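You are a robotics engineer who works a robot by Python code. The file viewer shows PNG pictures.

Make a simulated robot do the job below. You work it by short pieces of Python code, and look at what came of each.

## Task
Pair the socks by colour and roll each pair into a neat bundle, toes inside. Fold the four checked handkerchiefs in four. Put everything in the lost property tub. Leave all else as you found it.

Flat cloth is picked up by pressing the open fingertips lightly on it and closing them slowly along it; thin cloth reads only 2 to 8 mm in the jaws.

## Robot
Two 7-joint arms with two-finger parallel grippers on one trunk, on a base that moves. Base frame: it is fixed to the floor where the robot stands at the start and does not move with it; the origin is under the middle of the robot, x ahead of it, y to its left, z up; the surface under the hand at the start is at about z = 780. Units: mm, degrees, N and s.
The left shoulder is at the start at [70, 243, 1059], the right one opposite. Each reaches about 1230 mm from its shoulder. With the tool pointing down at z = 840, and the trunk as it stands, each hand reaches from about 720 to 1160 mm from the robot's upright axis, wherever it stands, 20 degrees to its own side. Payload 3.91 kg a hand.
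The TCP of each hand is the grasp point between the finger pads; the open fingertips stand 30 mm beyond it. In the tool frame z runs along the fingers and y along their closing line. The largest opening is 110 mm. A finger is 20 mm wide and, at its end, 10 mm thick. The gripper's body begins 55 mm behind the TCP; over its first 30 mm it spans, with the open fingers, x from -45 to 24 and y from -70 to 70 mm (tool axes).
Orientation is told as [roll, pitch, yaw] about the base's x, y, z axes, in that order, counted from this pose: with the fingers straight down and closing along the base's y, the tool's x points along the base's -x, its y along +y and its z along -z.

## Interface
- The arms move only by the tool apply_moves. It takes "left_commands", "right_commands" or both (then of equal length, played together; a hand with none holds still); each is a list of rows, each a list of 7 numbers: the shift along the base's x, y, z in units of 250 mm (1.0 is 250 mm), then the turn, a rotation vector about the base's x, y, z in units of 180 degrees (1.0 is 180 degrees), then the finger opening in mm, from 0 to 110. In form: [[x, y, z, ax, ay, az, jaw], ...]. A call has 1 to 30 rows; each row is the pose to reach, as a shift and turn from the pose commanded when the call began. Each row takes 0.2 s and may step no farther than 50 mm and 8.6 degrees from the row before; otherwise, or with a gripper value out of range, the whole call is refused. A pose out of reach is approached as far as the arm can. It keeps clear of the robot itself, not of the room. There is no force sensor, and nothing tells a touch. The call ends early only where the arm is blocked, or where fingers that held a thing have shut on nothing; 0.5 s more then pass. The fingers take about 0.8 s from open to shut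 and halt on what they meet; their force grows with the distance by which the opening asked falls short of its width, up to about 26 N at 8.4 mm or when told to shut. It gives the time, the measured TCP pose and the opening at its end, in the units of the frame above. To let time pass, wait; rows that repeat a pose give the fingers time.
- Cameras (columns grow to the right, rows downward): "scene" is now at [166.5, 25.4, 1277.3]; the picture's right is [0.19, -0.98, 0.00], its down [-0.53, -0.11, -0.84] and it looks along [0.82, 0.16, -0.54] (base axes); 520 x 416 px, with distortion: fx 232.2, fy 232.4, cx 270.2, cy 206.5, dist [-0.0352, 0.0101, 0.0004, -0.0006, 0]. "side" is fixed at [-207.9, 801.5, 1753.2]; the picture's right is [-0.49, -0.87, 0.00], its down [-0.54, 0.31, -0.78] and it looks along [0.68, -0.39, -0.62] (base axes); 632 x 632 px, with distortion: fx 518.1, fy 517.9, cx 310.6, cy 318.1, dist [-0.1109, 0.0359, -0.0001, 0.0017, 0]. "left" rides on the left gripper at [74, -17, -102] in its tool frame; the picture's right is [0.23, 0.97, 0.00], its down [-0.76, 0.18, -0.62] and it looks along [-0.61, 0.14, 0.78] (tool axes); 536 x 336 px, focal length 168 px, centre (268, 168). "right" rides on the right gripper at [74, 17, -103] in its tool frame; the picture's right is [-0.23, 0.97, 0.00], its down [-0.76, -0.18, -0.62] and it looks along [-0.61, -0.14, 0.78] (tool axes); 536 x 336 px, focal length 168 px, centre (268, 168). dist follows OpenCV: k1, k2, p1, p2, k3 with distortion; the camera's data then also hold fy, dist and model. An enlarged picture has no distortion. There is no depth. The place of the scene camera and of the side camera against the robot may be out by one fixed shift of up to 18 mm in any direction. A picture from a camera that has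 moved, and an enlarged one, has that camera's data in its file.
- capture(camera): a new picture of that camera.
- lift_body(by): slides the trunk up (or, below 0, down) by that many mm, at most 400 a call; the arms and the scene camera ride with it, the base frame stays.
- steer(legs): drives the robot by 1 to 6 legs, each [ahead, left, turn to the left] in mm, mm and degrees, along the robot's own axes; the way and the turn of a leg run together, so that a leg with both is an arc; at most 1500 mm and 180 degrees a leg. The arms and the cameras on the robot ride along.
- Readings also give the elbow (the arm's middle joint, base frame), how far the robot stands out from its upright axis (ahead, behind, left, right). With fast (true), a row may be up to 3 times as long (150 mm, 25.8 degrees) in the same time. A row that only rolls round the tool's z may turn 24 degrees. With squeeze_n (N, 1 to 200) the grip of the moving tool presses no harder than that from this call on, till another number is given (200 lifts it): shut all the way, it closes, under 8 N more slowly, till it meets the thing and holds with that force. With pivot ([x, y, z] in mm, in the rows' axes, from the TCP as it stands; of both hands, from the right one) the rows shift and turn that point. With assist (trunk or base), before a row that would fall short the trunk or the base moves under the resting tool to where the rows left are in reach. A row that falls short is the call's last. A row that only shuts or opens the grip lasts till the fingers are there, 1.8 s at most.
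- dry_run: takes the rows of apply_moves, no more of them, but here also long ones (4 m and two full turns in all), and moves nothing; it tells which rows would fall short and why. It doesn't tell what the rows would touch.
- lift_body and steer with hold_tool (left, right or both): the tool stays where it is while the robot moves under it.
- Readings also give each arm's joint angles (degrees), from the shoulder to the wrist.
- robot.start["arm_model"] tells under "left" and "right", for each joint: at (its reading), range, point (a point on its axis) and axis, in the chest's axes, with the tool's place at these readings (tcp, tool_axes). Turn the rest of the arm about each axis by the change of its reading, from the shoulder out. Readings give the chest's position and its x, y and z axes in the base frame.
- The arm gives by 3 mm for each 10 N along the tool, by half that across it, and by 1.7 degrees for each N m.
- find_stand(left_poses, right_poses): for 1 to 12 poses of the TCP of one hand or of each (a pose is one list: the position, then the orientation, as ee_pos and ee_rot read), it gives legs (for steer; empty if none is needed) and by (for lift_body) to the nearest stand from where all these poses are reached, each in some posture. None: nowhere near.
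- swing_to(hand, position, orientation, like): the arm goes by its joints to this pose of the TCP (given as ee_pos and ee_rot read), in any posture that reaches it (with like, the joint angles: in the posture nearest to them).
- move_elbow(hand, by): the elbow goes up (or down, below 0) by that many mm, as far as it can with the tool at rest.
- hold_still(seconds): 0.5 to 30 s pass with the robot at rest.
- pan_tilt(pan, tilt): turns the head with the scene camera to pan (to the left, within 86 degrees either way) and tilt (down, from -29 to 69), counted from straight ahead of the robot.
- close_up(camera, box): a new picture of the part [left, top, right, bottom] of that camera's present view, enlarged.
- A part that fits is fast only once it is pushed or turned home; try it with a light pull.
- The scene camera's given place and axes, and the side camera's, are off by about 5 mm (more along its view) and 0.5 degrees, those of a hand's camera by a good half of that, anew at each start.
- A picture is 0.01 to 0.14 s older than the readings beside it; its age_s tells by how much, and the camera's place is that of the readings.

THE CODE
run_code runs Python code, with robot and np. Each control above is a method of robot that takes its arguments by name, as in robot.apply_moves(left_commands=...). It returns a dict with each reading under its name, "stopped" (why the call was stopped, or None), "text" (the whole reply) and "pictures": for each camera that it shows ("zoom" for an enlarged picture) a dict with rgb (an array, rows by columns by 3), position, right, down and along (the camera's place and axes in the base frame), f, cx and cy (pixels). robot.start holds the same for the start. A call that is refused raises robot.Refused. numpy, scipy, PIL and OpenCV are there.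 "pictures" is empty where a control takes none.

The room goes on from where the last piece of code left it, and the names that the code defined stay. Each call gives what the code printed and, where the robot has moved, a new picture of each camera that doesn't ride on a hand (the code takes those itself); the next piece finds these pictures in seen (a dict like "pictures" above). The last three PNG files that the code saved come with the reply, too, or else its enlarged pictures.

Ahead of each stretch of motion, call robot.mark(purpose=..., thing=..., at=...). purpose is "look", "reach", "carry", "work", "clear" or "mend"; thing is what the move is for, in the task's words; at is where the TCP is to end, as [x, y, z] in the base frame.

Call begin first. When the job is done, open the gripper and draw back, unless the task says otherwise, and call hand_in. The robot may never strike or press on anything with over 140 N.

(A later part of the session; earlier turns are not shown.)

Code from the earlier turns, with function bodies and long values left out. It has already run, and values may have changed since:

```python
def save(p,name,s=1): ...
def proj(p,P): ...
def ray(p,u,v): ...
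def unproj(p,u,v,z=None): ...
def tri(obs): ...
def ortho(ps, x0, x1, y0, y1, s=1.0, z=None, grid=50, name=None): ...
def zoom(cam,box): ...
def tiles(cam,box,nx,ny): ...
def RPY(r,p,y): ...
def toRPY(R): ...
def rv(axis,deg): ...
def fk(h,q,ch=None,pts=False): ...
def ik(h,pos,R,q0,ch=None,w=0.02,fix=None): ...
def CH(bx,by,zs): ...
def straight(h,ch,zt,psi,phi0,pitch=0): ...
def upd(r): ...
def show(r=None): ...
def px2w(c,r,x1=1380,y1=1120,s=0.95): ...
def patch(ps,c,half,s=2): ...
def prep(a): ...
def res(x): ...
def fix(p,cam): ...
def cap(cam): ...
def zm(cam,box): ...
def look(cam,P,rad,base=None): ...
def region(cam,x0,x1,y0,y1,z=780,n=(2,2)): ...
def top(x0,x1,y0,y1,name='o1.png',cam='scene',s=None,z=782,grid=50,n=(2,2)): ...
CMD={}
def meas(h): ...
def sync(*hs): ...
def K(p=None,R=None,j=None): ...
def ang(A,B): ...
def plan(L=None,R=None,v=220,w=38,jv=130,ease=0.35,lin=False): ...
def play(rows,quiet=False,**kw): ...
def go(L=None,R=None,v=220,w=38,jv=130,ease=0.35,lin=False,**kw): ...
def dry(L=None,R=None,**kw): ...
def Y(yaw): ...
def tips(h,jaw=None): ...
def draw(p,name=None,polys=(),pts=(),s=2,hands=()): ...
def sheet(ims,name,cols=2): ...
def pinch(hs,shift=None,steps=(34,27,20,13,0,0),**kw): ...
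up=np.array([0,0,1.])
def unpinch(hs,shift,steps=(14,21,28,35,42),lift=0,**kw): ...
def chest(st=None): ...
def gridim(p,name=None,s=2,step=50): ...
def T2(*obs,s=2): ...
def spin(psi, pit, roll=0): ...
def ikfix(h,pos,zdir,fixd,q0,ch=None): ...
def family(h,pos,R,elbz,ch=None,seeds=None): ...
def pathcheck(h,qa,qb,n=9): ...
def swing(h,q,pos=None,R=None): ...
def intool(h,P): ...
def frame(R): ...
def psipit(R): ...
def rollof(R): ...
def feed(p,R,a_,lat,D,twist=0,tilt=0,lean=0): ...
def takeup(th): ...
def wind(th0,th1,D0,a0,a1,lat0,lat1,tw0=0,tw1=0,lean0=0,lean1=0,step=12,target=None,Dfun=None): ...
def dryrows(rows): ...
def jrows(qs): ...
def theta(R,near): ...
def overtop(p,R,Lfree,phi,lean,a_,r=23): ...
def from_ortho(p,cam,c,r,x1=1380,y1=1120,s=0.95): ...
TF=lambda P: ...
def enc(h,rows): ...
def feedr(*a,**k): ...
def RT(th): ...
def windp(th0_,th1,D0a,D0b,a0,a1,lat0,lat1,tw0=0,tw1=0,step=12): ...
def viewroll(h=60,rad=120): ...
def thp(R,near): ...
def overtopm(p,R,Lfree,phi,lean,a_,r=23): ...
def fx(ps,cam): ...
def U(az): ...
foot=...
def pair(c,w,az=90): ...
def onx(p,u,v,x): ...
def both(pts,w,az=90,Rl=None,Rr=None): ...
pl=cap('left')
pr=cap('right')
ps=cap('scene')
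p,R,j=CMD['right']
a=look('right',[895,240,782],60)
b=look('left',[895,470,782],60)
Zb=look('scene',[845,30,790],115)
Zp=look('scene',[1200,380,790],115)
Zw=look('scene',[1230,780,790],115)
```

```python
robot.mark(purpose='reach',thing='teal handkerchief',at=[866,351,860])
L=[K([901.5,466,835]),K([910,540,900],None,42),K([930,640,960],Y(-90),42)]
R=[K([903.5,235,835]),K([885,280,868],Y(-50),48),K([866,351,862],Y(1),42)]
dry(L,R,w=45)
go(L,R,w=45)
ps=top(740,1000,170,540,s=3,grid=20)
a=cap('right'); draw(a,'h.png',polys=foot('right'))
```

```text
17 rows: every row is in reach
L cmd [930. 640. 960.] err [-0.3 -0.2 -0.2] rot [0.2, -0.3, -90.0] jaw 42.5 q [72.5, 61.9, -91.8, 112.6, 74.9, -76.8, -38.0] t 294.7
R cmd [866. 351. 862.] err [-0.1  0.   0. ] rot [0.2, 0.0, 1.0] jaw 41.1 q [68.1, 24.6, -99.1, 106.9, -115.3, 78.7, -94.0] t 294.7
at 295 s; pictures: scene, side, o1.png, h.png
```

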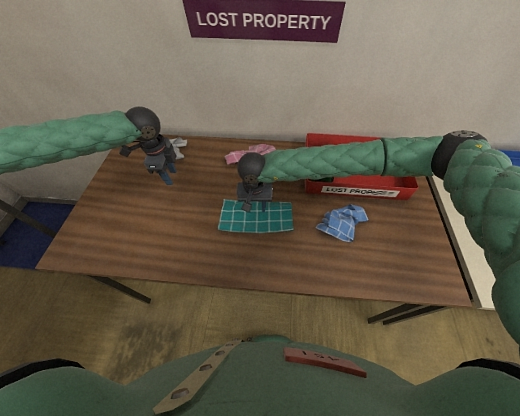

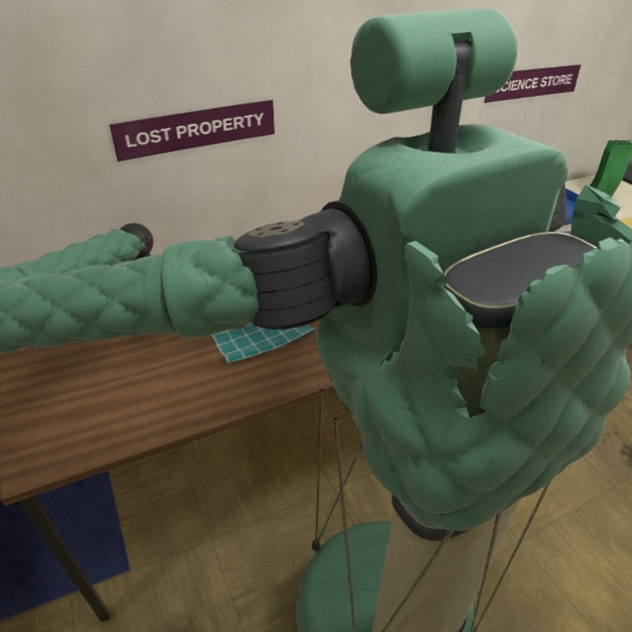

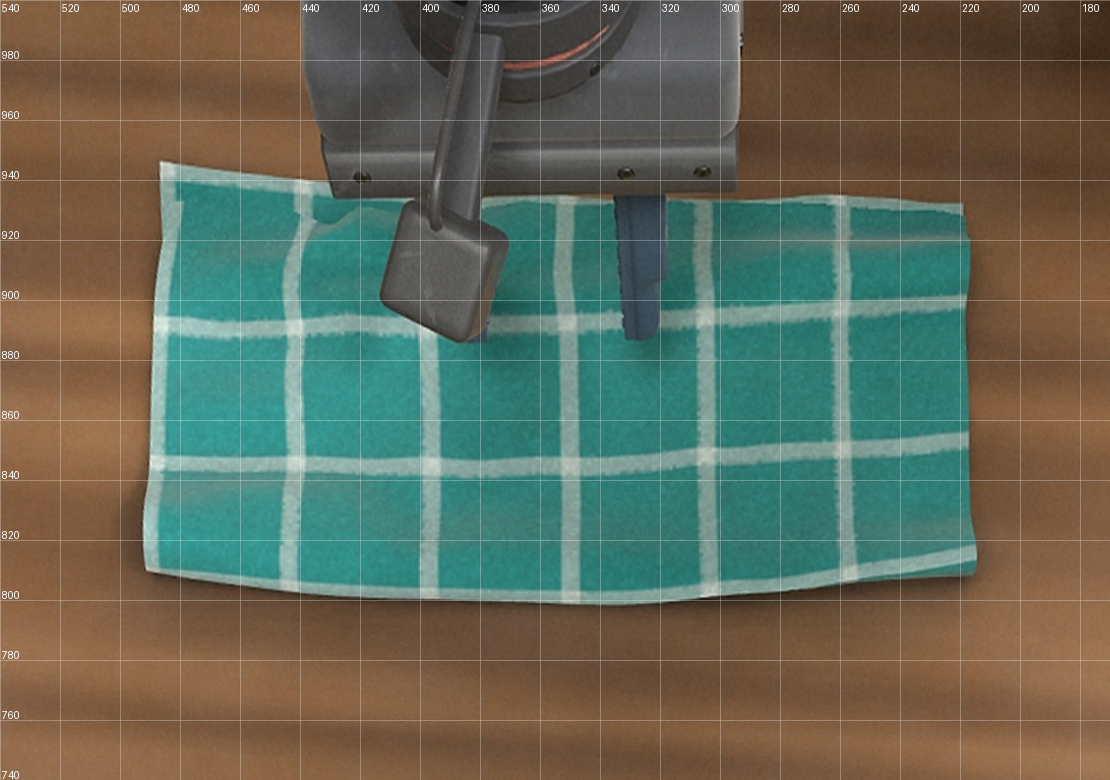

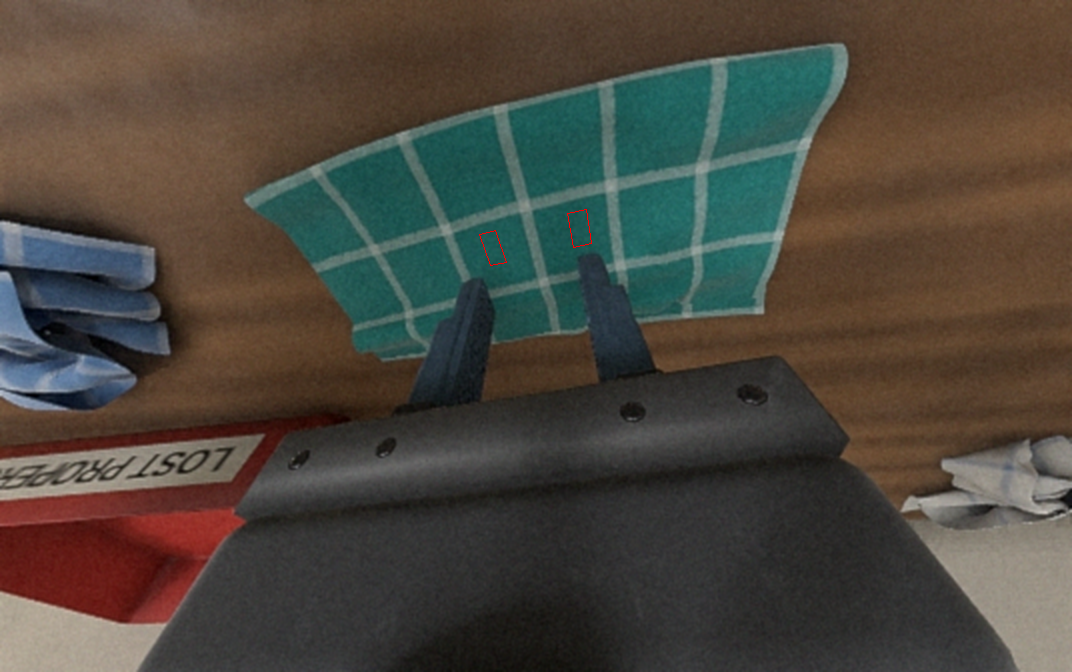

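```python
ortho([a],780,960,200,510,s=3,z=783,grid=20,name='o2.png')
robot.mark(purpose='reach',thing='teal handkerchief',at=[867,353,810.3])
go(R=[K([867,353,825],Y(0.7),42),K([867,353,810.3])],v=[120,45])
robot.mark(purpose='work',thing='teal handkerchief',at=[867,353,810.3])
pinch(['right'],steps=(36,30,24,18,13,0,0))
a=cap('right'); b=look('scene',[866,353,790],130)
draw(a,'h.png'); draw(b,'z1.png')
```

```text
R cmd [867.  353.  810.3] err [-0.2  0.2  1.7] rot [0.2, 0.1, 0.8] jaw 41.1 q [65.4, 23.4, -100.8, 103.0, -117.9, 75.8, -95.0] t 295.7
R cmd [867.  353.  810.3] err [0.2 0.2 1.6] rot [0.2, 0.1, 0.6] jaw 4.4 q [65.4, 23.4, -100.7, 102.9, -117.8, 75.9, -94.9] t 303.2
at 303 s; pictures: scene, side, o2.png, h.png, z1.png
```

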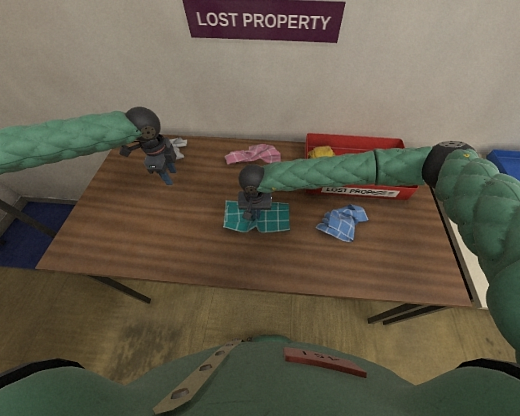

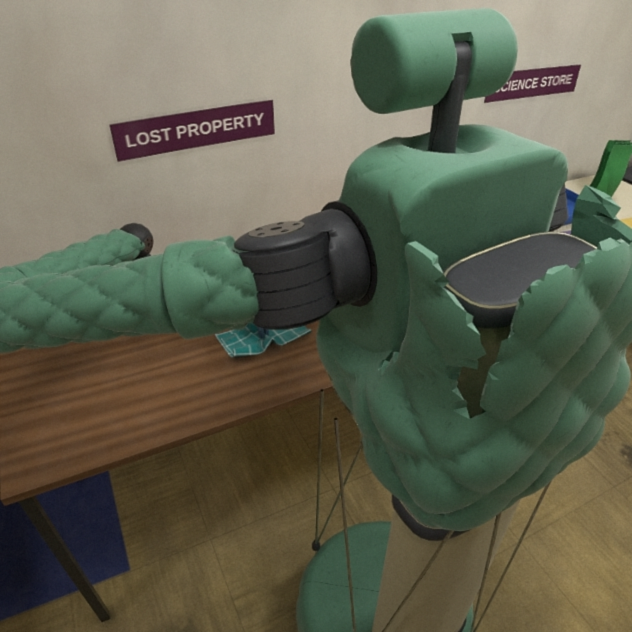

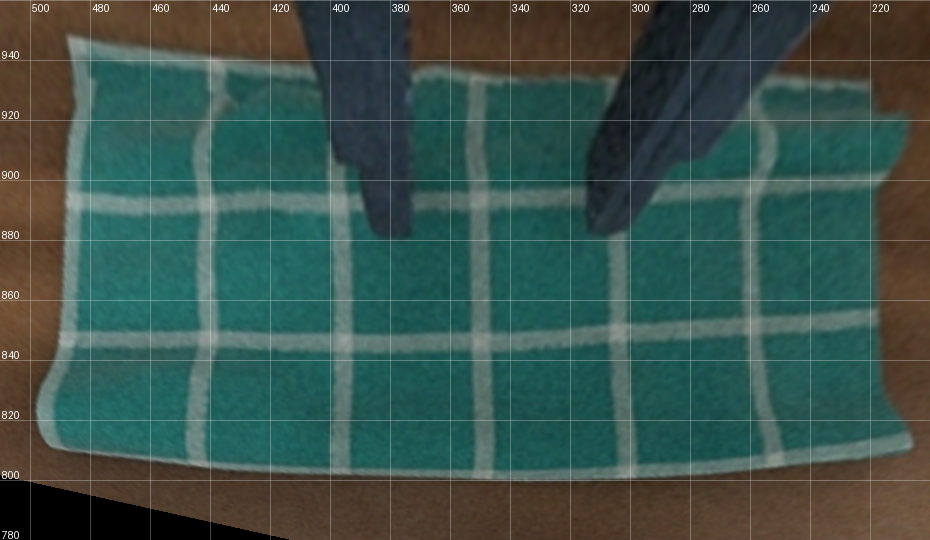

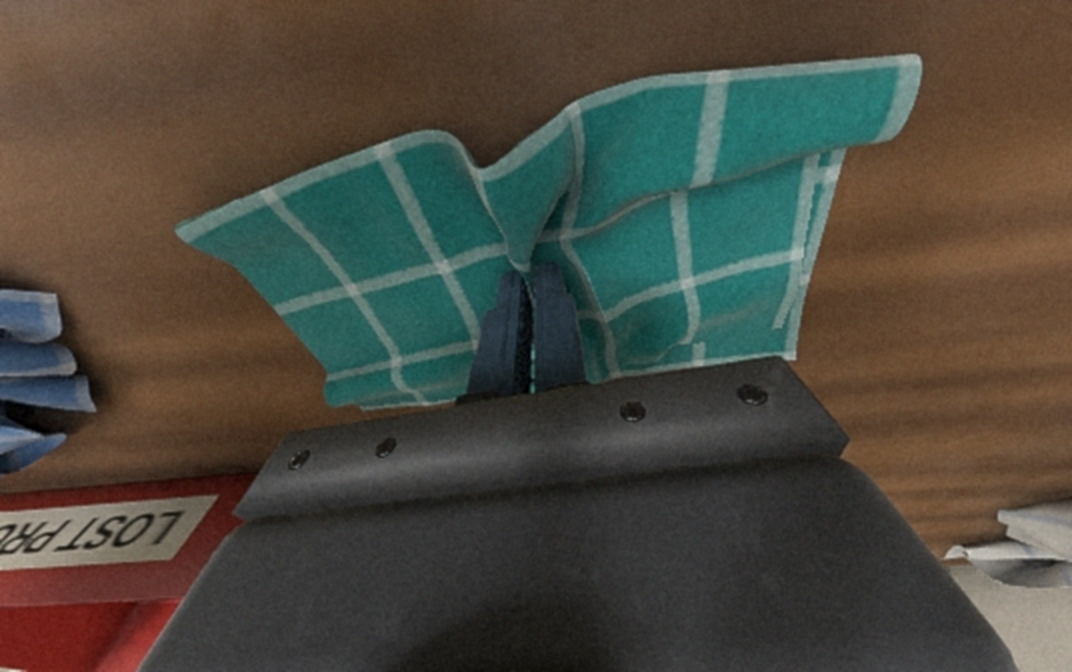

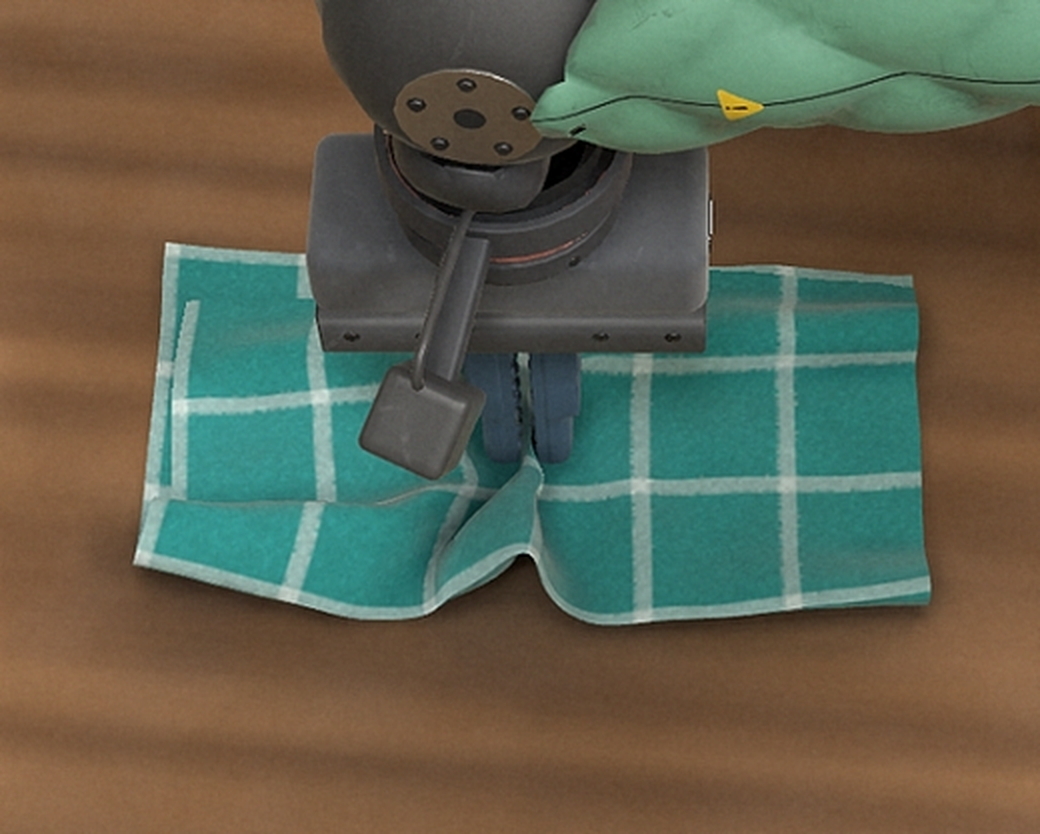

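```python
robot.mark(purpose='work',thing='teal handkerchief',at=[867,353,985])
go(R=[K([867,353,985])],v=110)
a=look('left',[867,353,900],130); b=look('scene',[867,353,900],130)
draw(a,'h.png',s=1.6); draw(b,'z1.png',s=1.6); draw(cap('right'),'z2.png',s=1.6)
```

```text
R cmd [867. 353. 985.] err [-0.4  0.7  0.5] rot [0.2, 0.2, 0.6] jaw 4.4 q [74.9, 25.7, -94.0, 113.2, -107.0, 85.5, -91.5] t 305.5
at 307 s; pictures: scene, side, h.png, z1.png, z2.png
```

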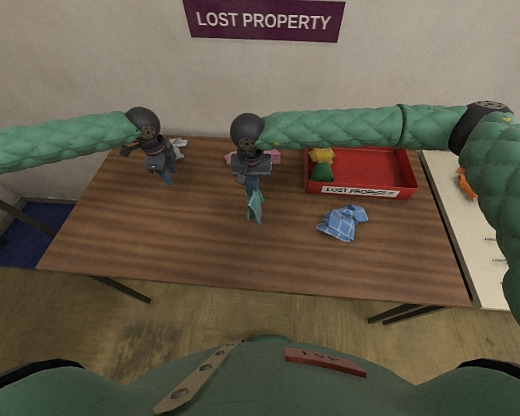

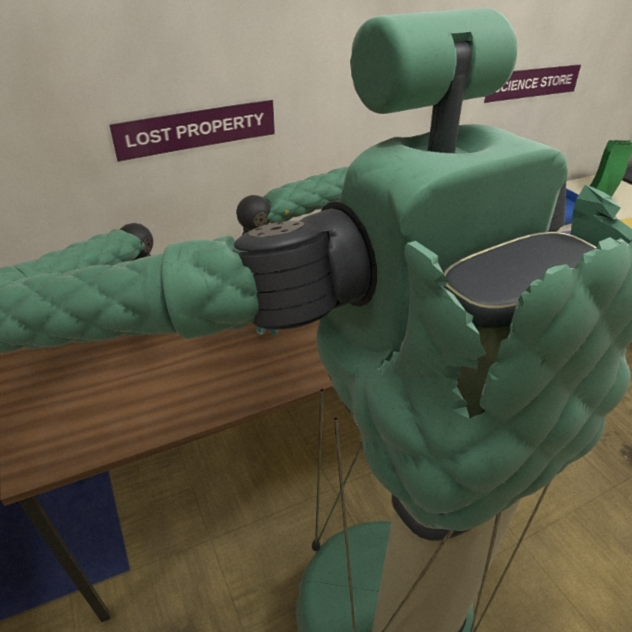

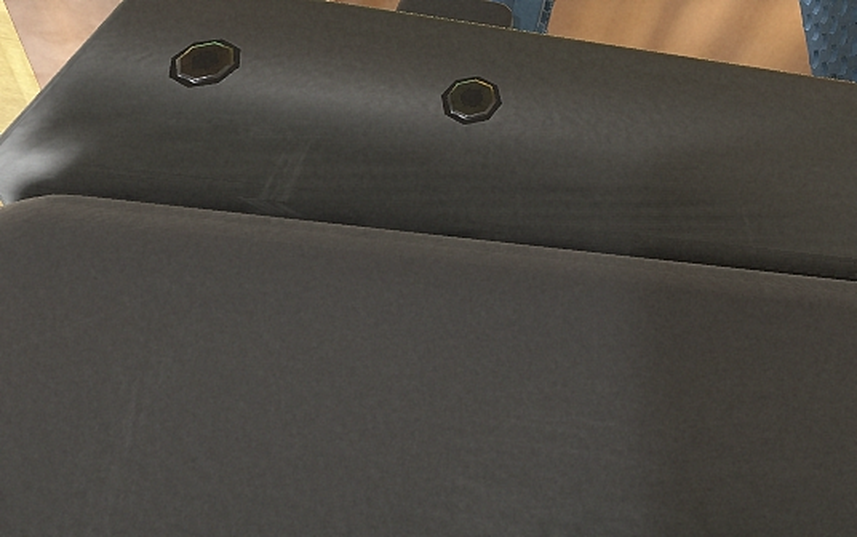

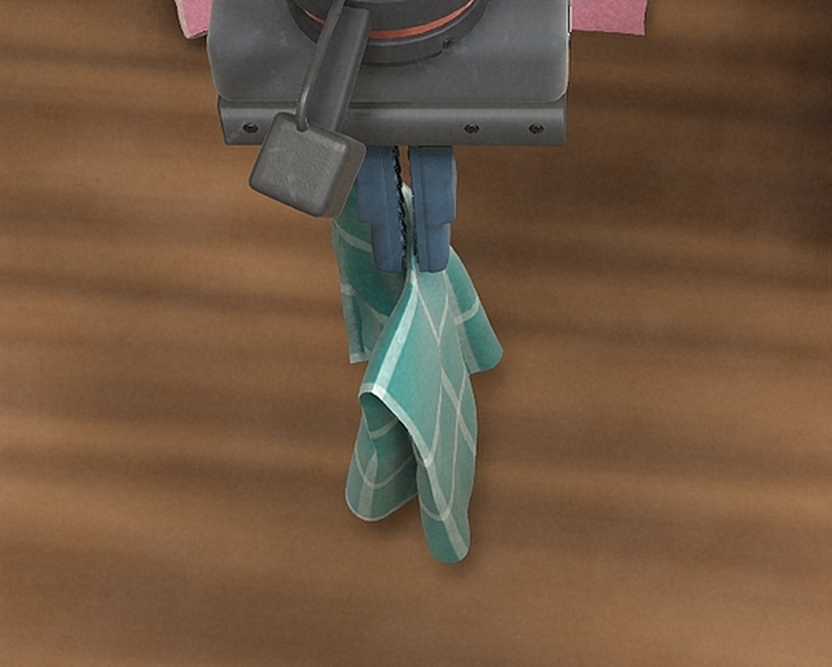

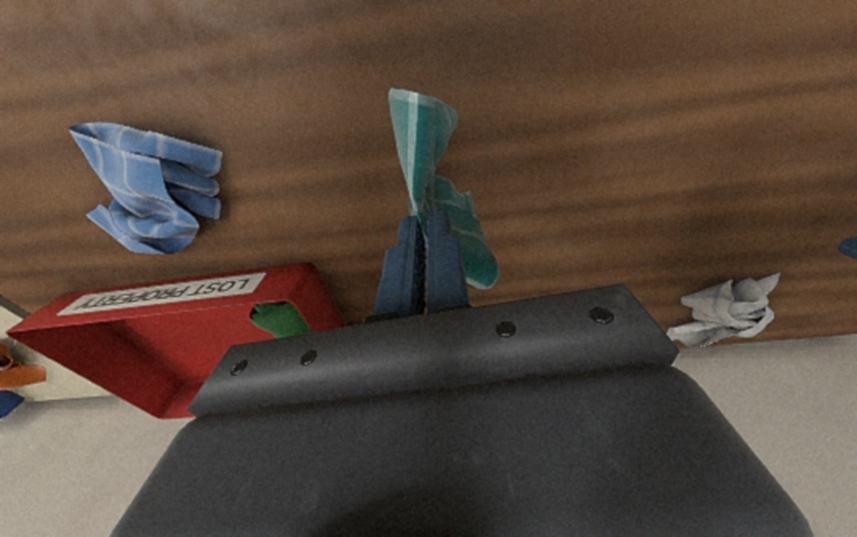

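```python
a=look('right',[860,353,900],75); b=look('scene',[860,353,890],75); c=look('side',[867,353,880],110)
draw(a,'h.png',s=2); draw(b,'z1.png',s=2); draw(c,'z2.png',s=1.2)
print(b['position'])
```

```text
[ 417.7  297.9 1540.6]
at 308 s; pictures: h.png, z1.png, z2.png
```

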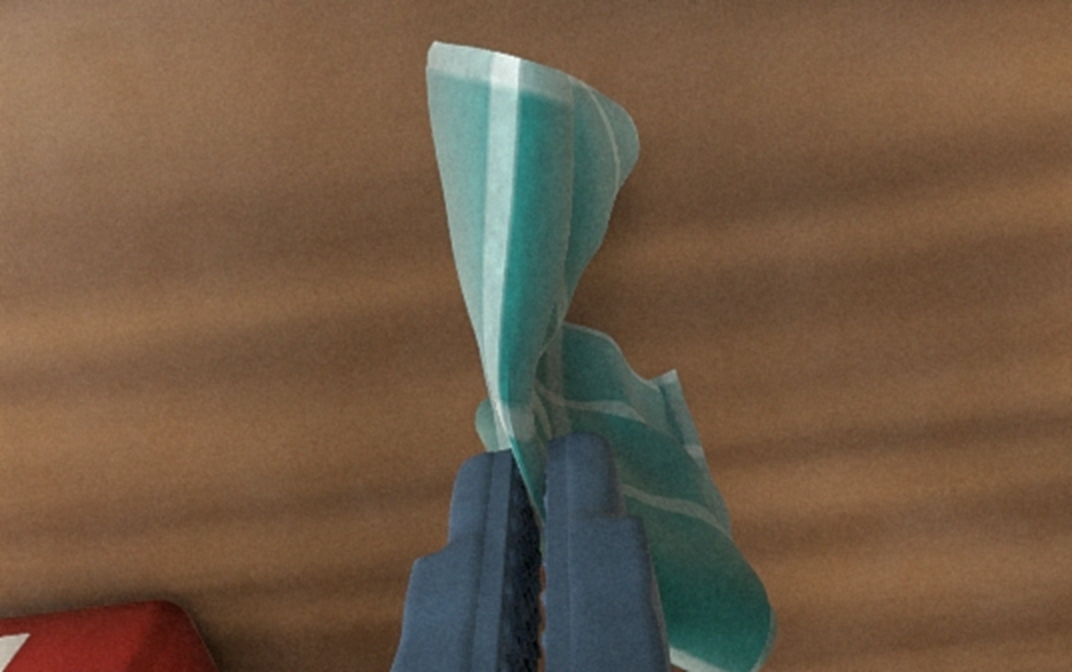

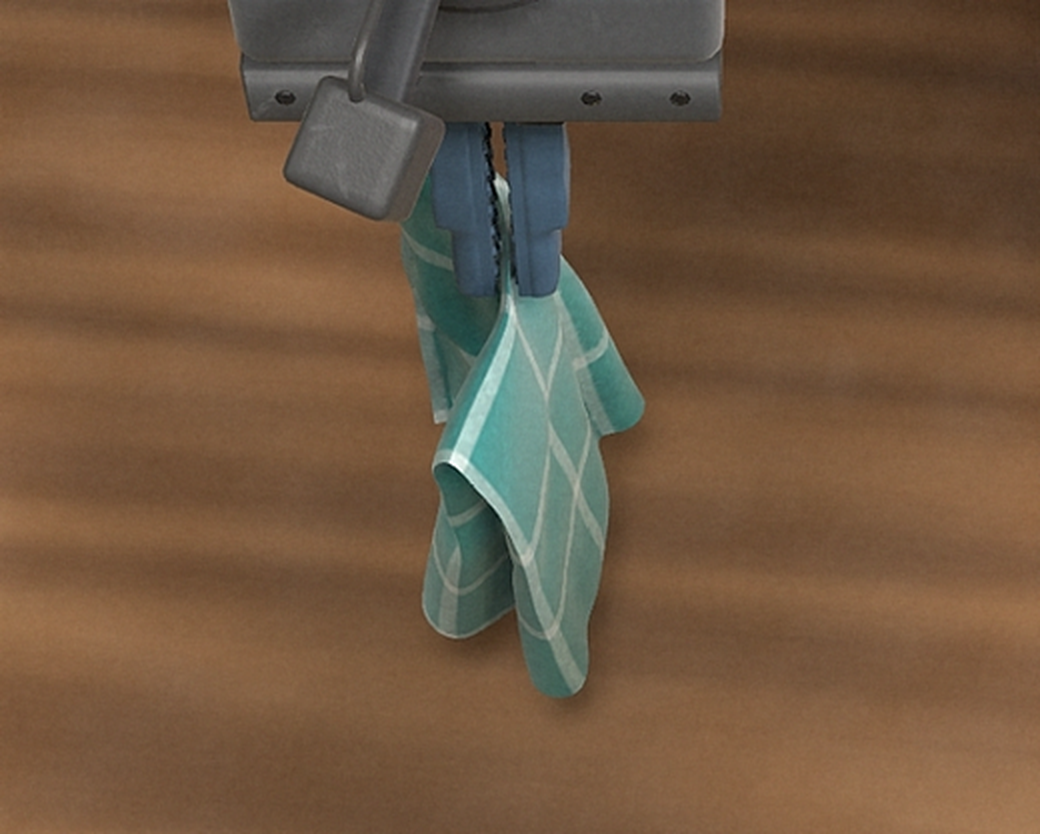

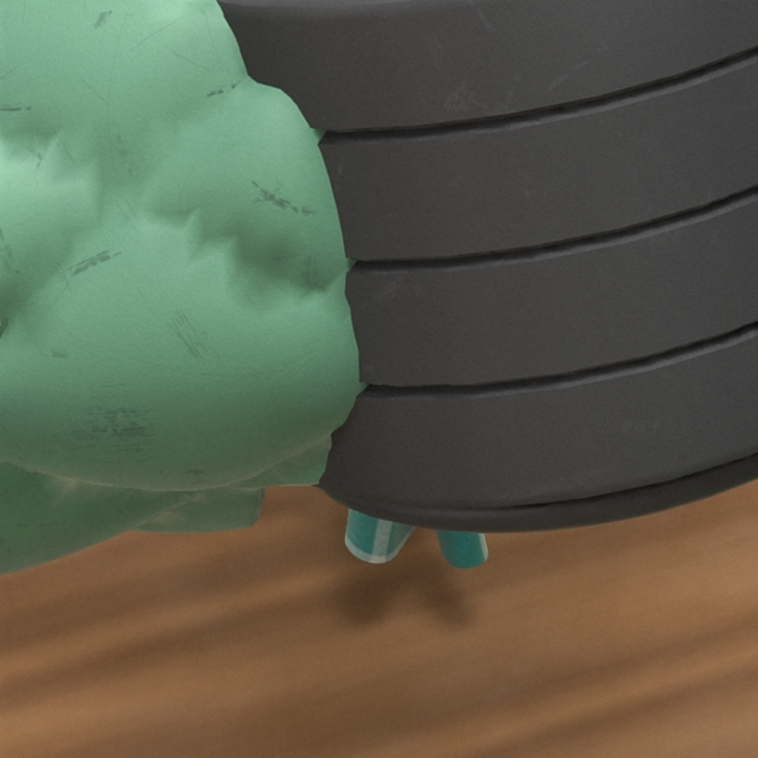

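```python
ps=top(900,1380,-360,200,s=2,z=783,grid=20,name='o1.png')
ortho(ps,880,1300,-320,200,s=2,z=860,grid=20,name='o2.png')
print(T2((b,560,695),(c,465*2/1.2,565*2/1.2)), T2((b,455,637),(c,372*2/1.2,560*2/1.2)))
```

```text
(array([811.6, 345. , 822.5]), array([2.5, 2.5])) (array([829.3, 376.8, 825.3]), array([2.5, 2.5]))
at 308 s; pictures: o1.png, o2.png
```

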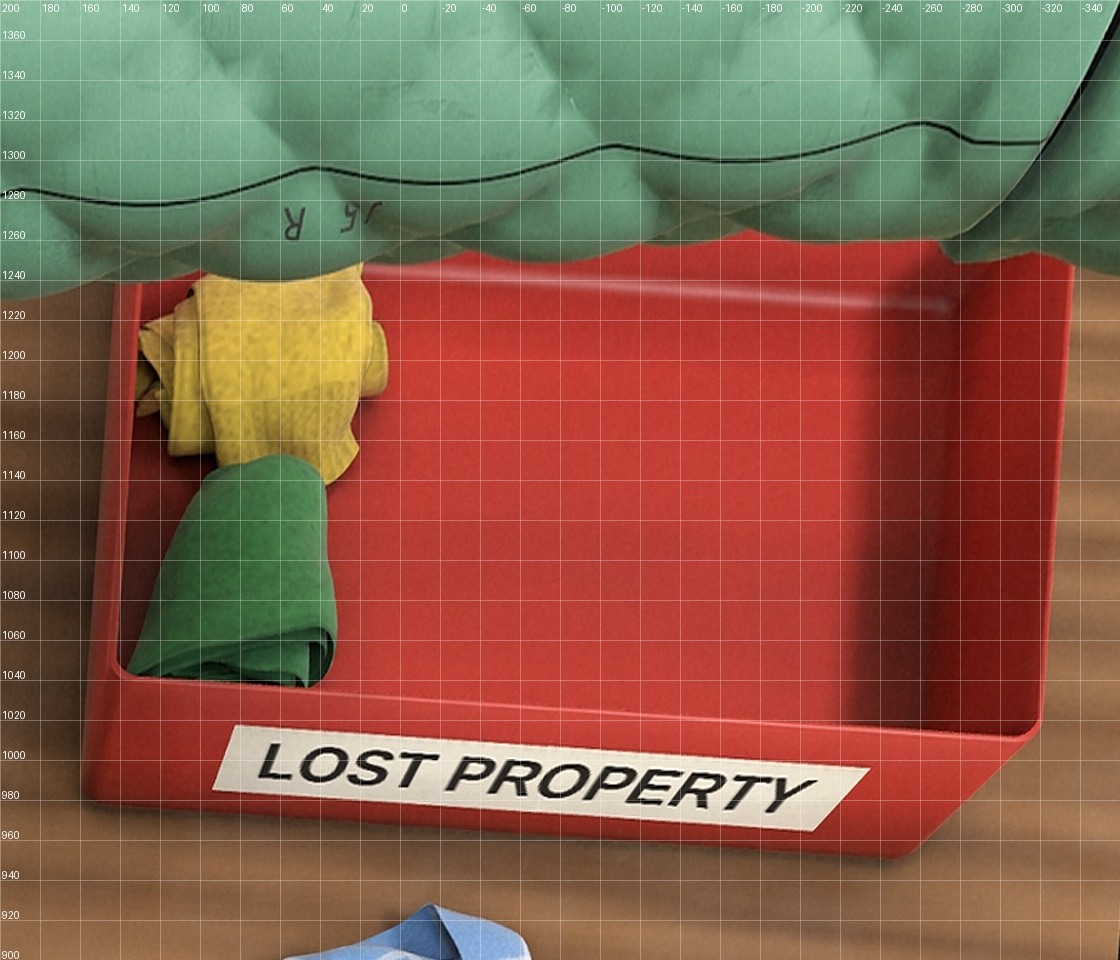

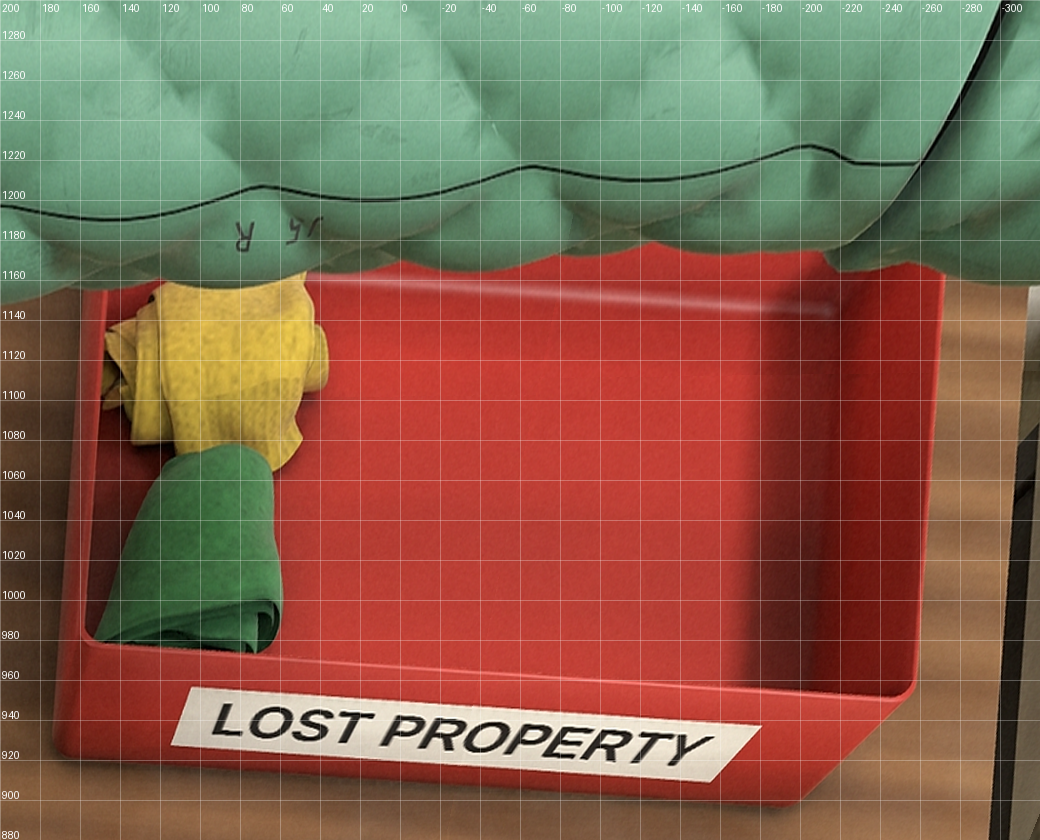

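```python
E1=U(-3.8); E2=U(86.2)
def TB(d,s,z): return np.array([955,-255,0])+d*E1+s*E2+up*z
Rt=Y(-3.8)
kf=[K([900,290,1030]),K(TB(70,350,1055),Rt),K(TB(80,262,1020)),K(TB(80,228,957)),K(TB(80,192,938)),K(TB(80,142,912)),K(TB(80,92,870)),K(TB(80,52,836)),K(TB(80,34,824))]
dry(R=kf)
robot.mark(purpose='carry',thing='teal handkerchief',at=list(map(float,kf[-1][0])))
go(R=kf,v=[200,200,160,120,90,90,90,90,70])
a=cap('right'); b=look('scene',[1040,-150,800],130)
draw(a,'h.png',s=2); draw(b,'z1.png',s=2)
ortho([a],940,1160,-290,-20,s=3,z=788,grid=20,name='o2.png')
```

```text
19 rows: every row is in reach
R cmd [1037.1 -226.4  824. ] err [-0.1 -0.1  0. ] rot [0.5, 0.1, -3.7] jaw 4.8 q [66.0, 59.6, -93.1, 82.9, -99.5, 64.4, -150.1] t 314.7
at 315 s; pictures: scene, side, h.png, z1.png, o2.png
```

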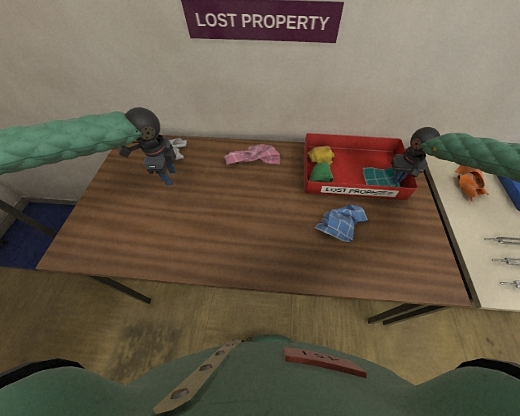

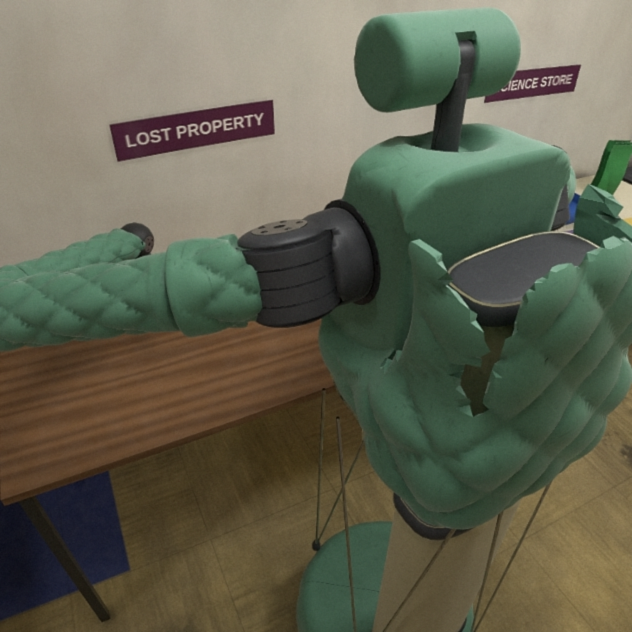

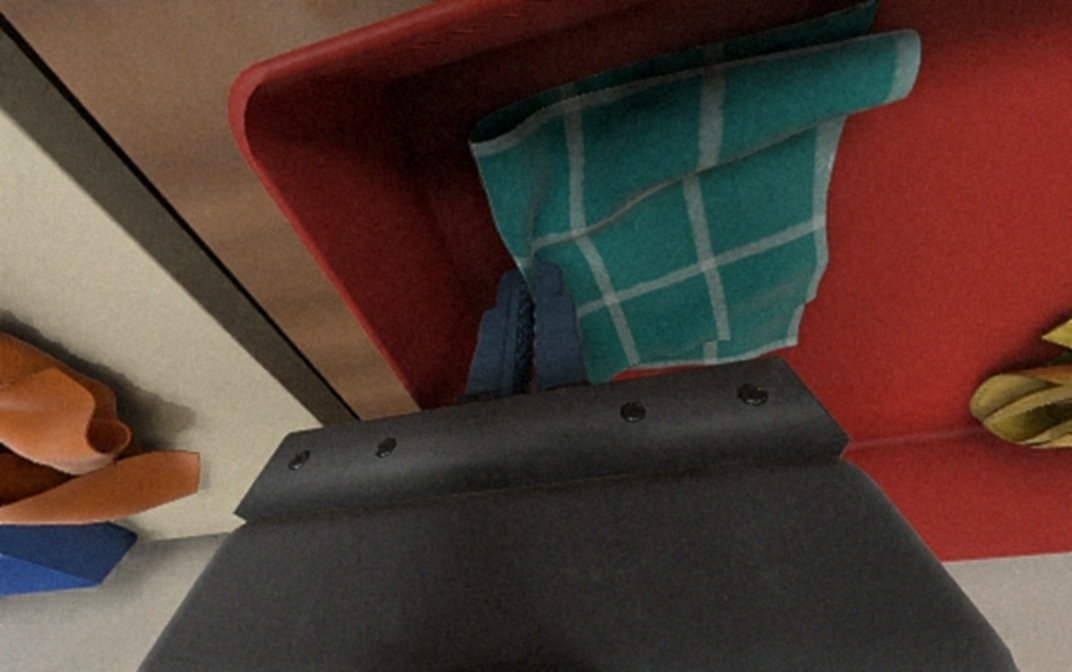

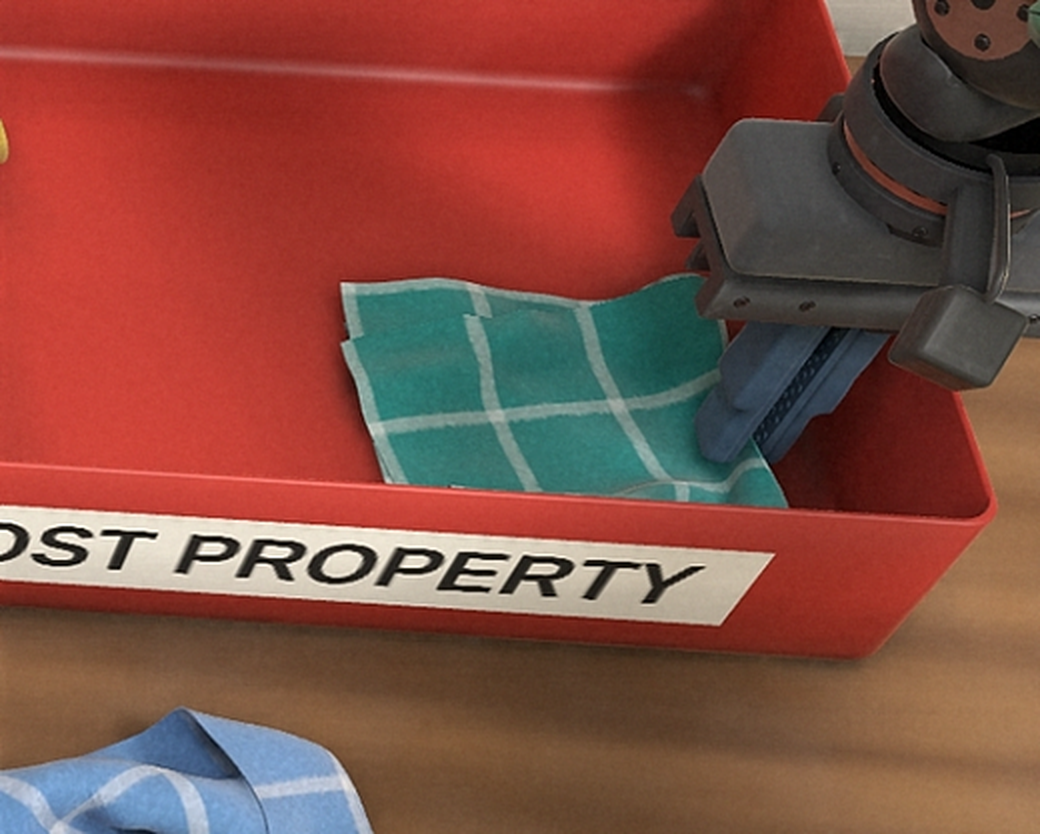

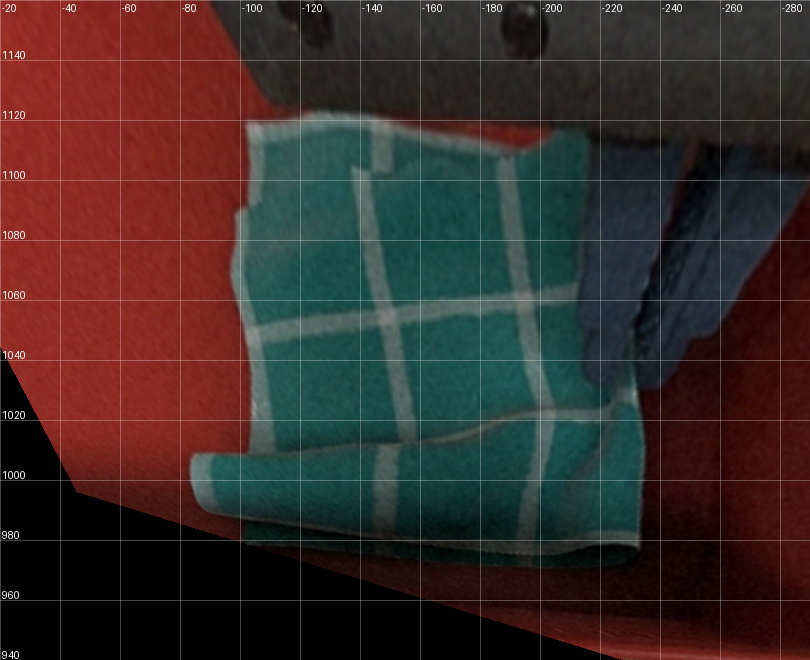

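```python
p,R,j=CMD['right']
robot.mark(purpose='clear',thing='teal handkerchief',at=[1040,-200,890])
play({'right':[[p+[0,0,-2],R,12.],[p+[0,0,-2],R,18.],[p+[0,0,-2],R,18.]]})
go(R=[K(p+[0,1,22],None,18),K([1042,-205,885],None,30)],v=[70,120])
a=cap('right'); b=look('scene',[1040,-160,800],110)
draw(a,'h.png',s=2); draw(b,'z1.png',s=2)
ortho([a],940,1160,-290,-20,s=3,z=788,grid=20,name='o2.png')
```

```text
R cmd [1037.1 -226.4  822. ] err [-0.2 -0.  -0.4] rot [0.6, 0.2, -3.7] jaw 17.8 q [65.8, 59.5, -93.1, 82.8, -99.5, 64.3, -150.1] t 315.3
R cmd [1042. -205.  885.] err [ 0.   0.4 -0.1] rot [0.2, 0.1, -4.0] jaw 30.7 q [69.3, 60.8, -91.5, 87.7, -99.7, 69.6, -146.7] t 317.1
at 317 s; pictures: scene, side, h.png, z1.png, o2.png
```

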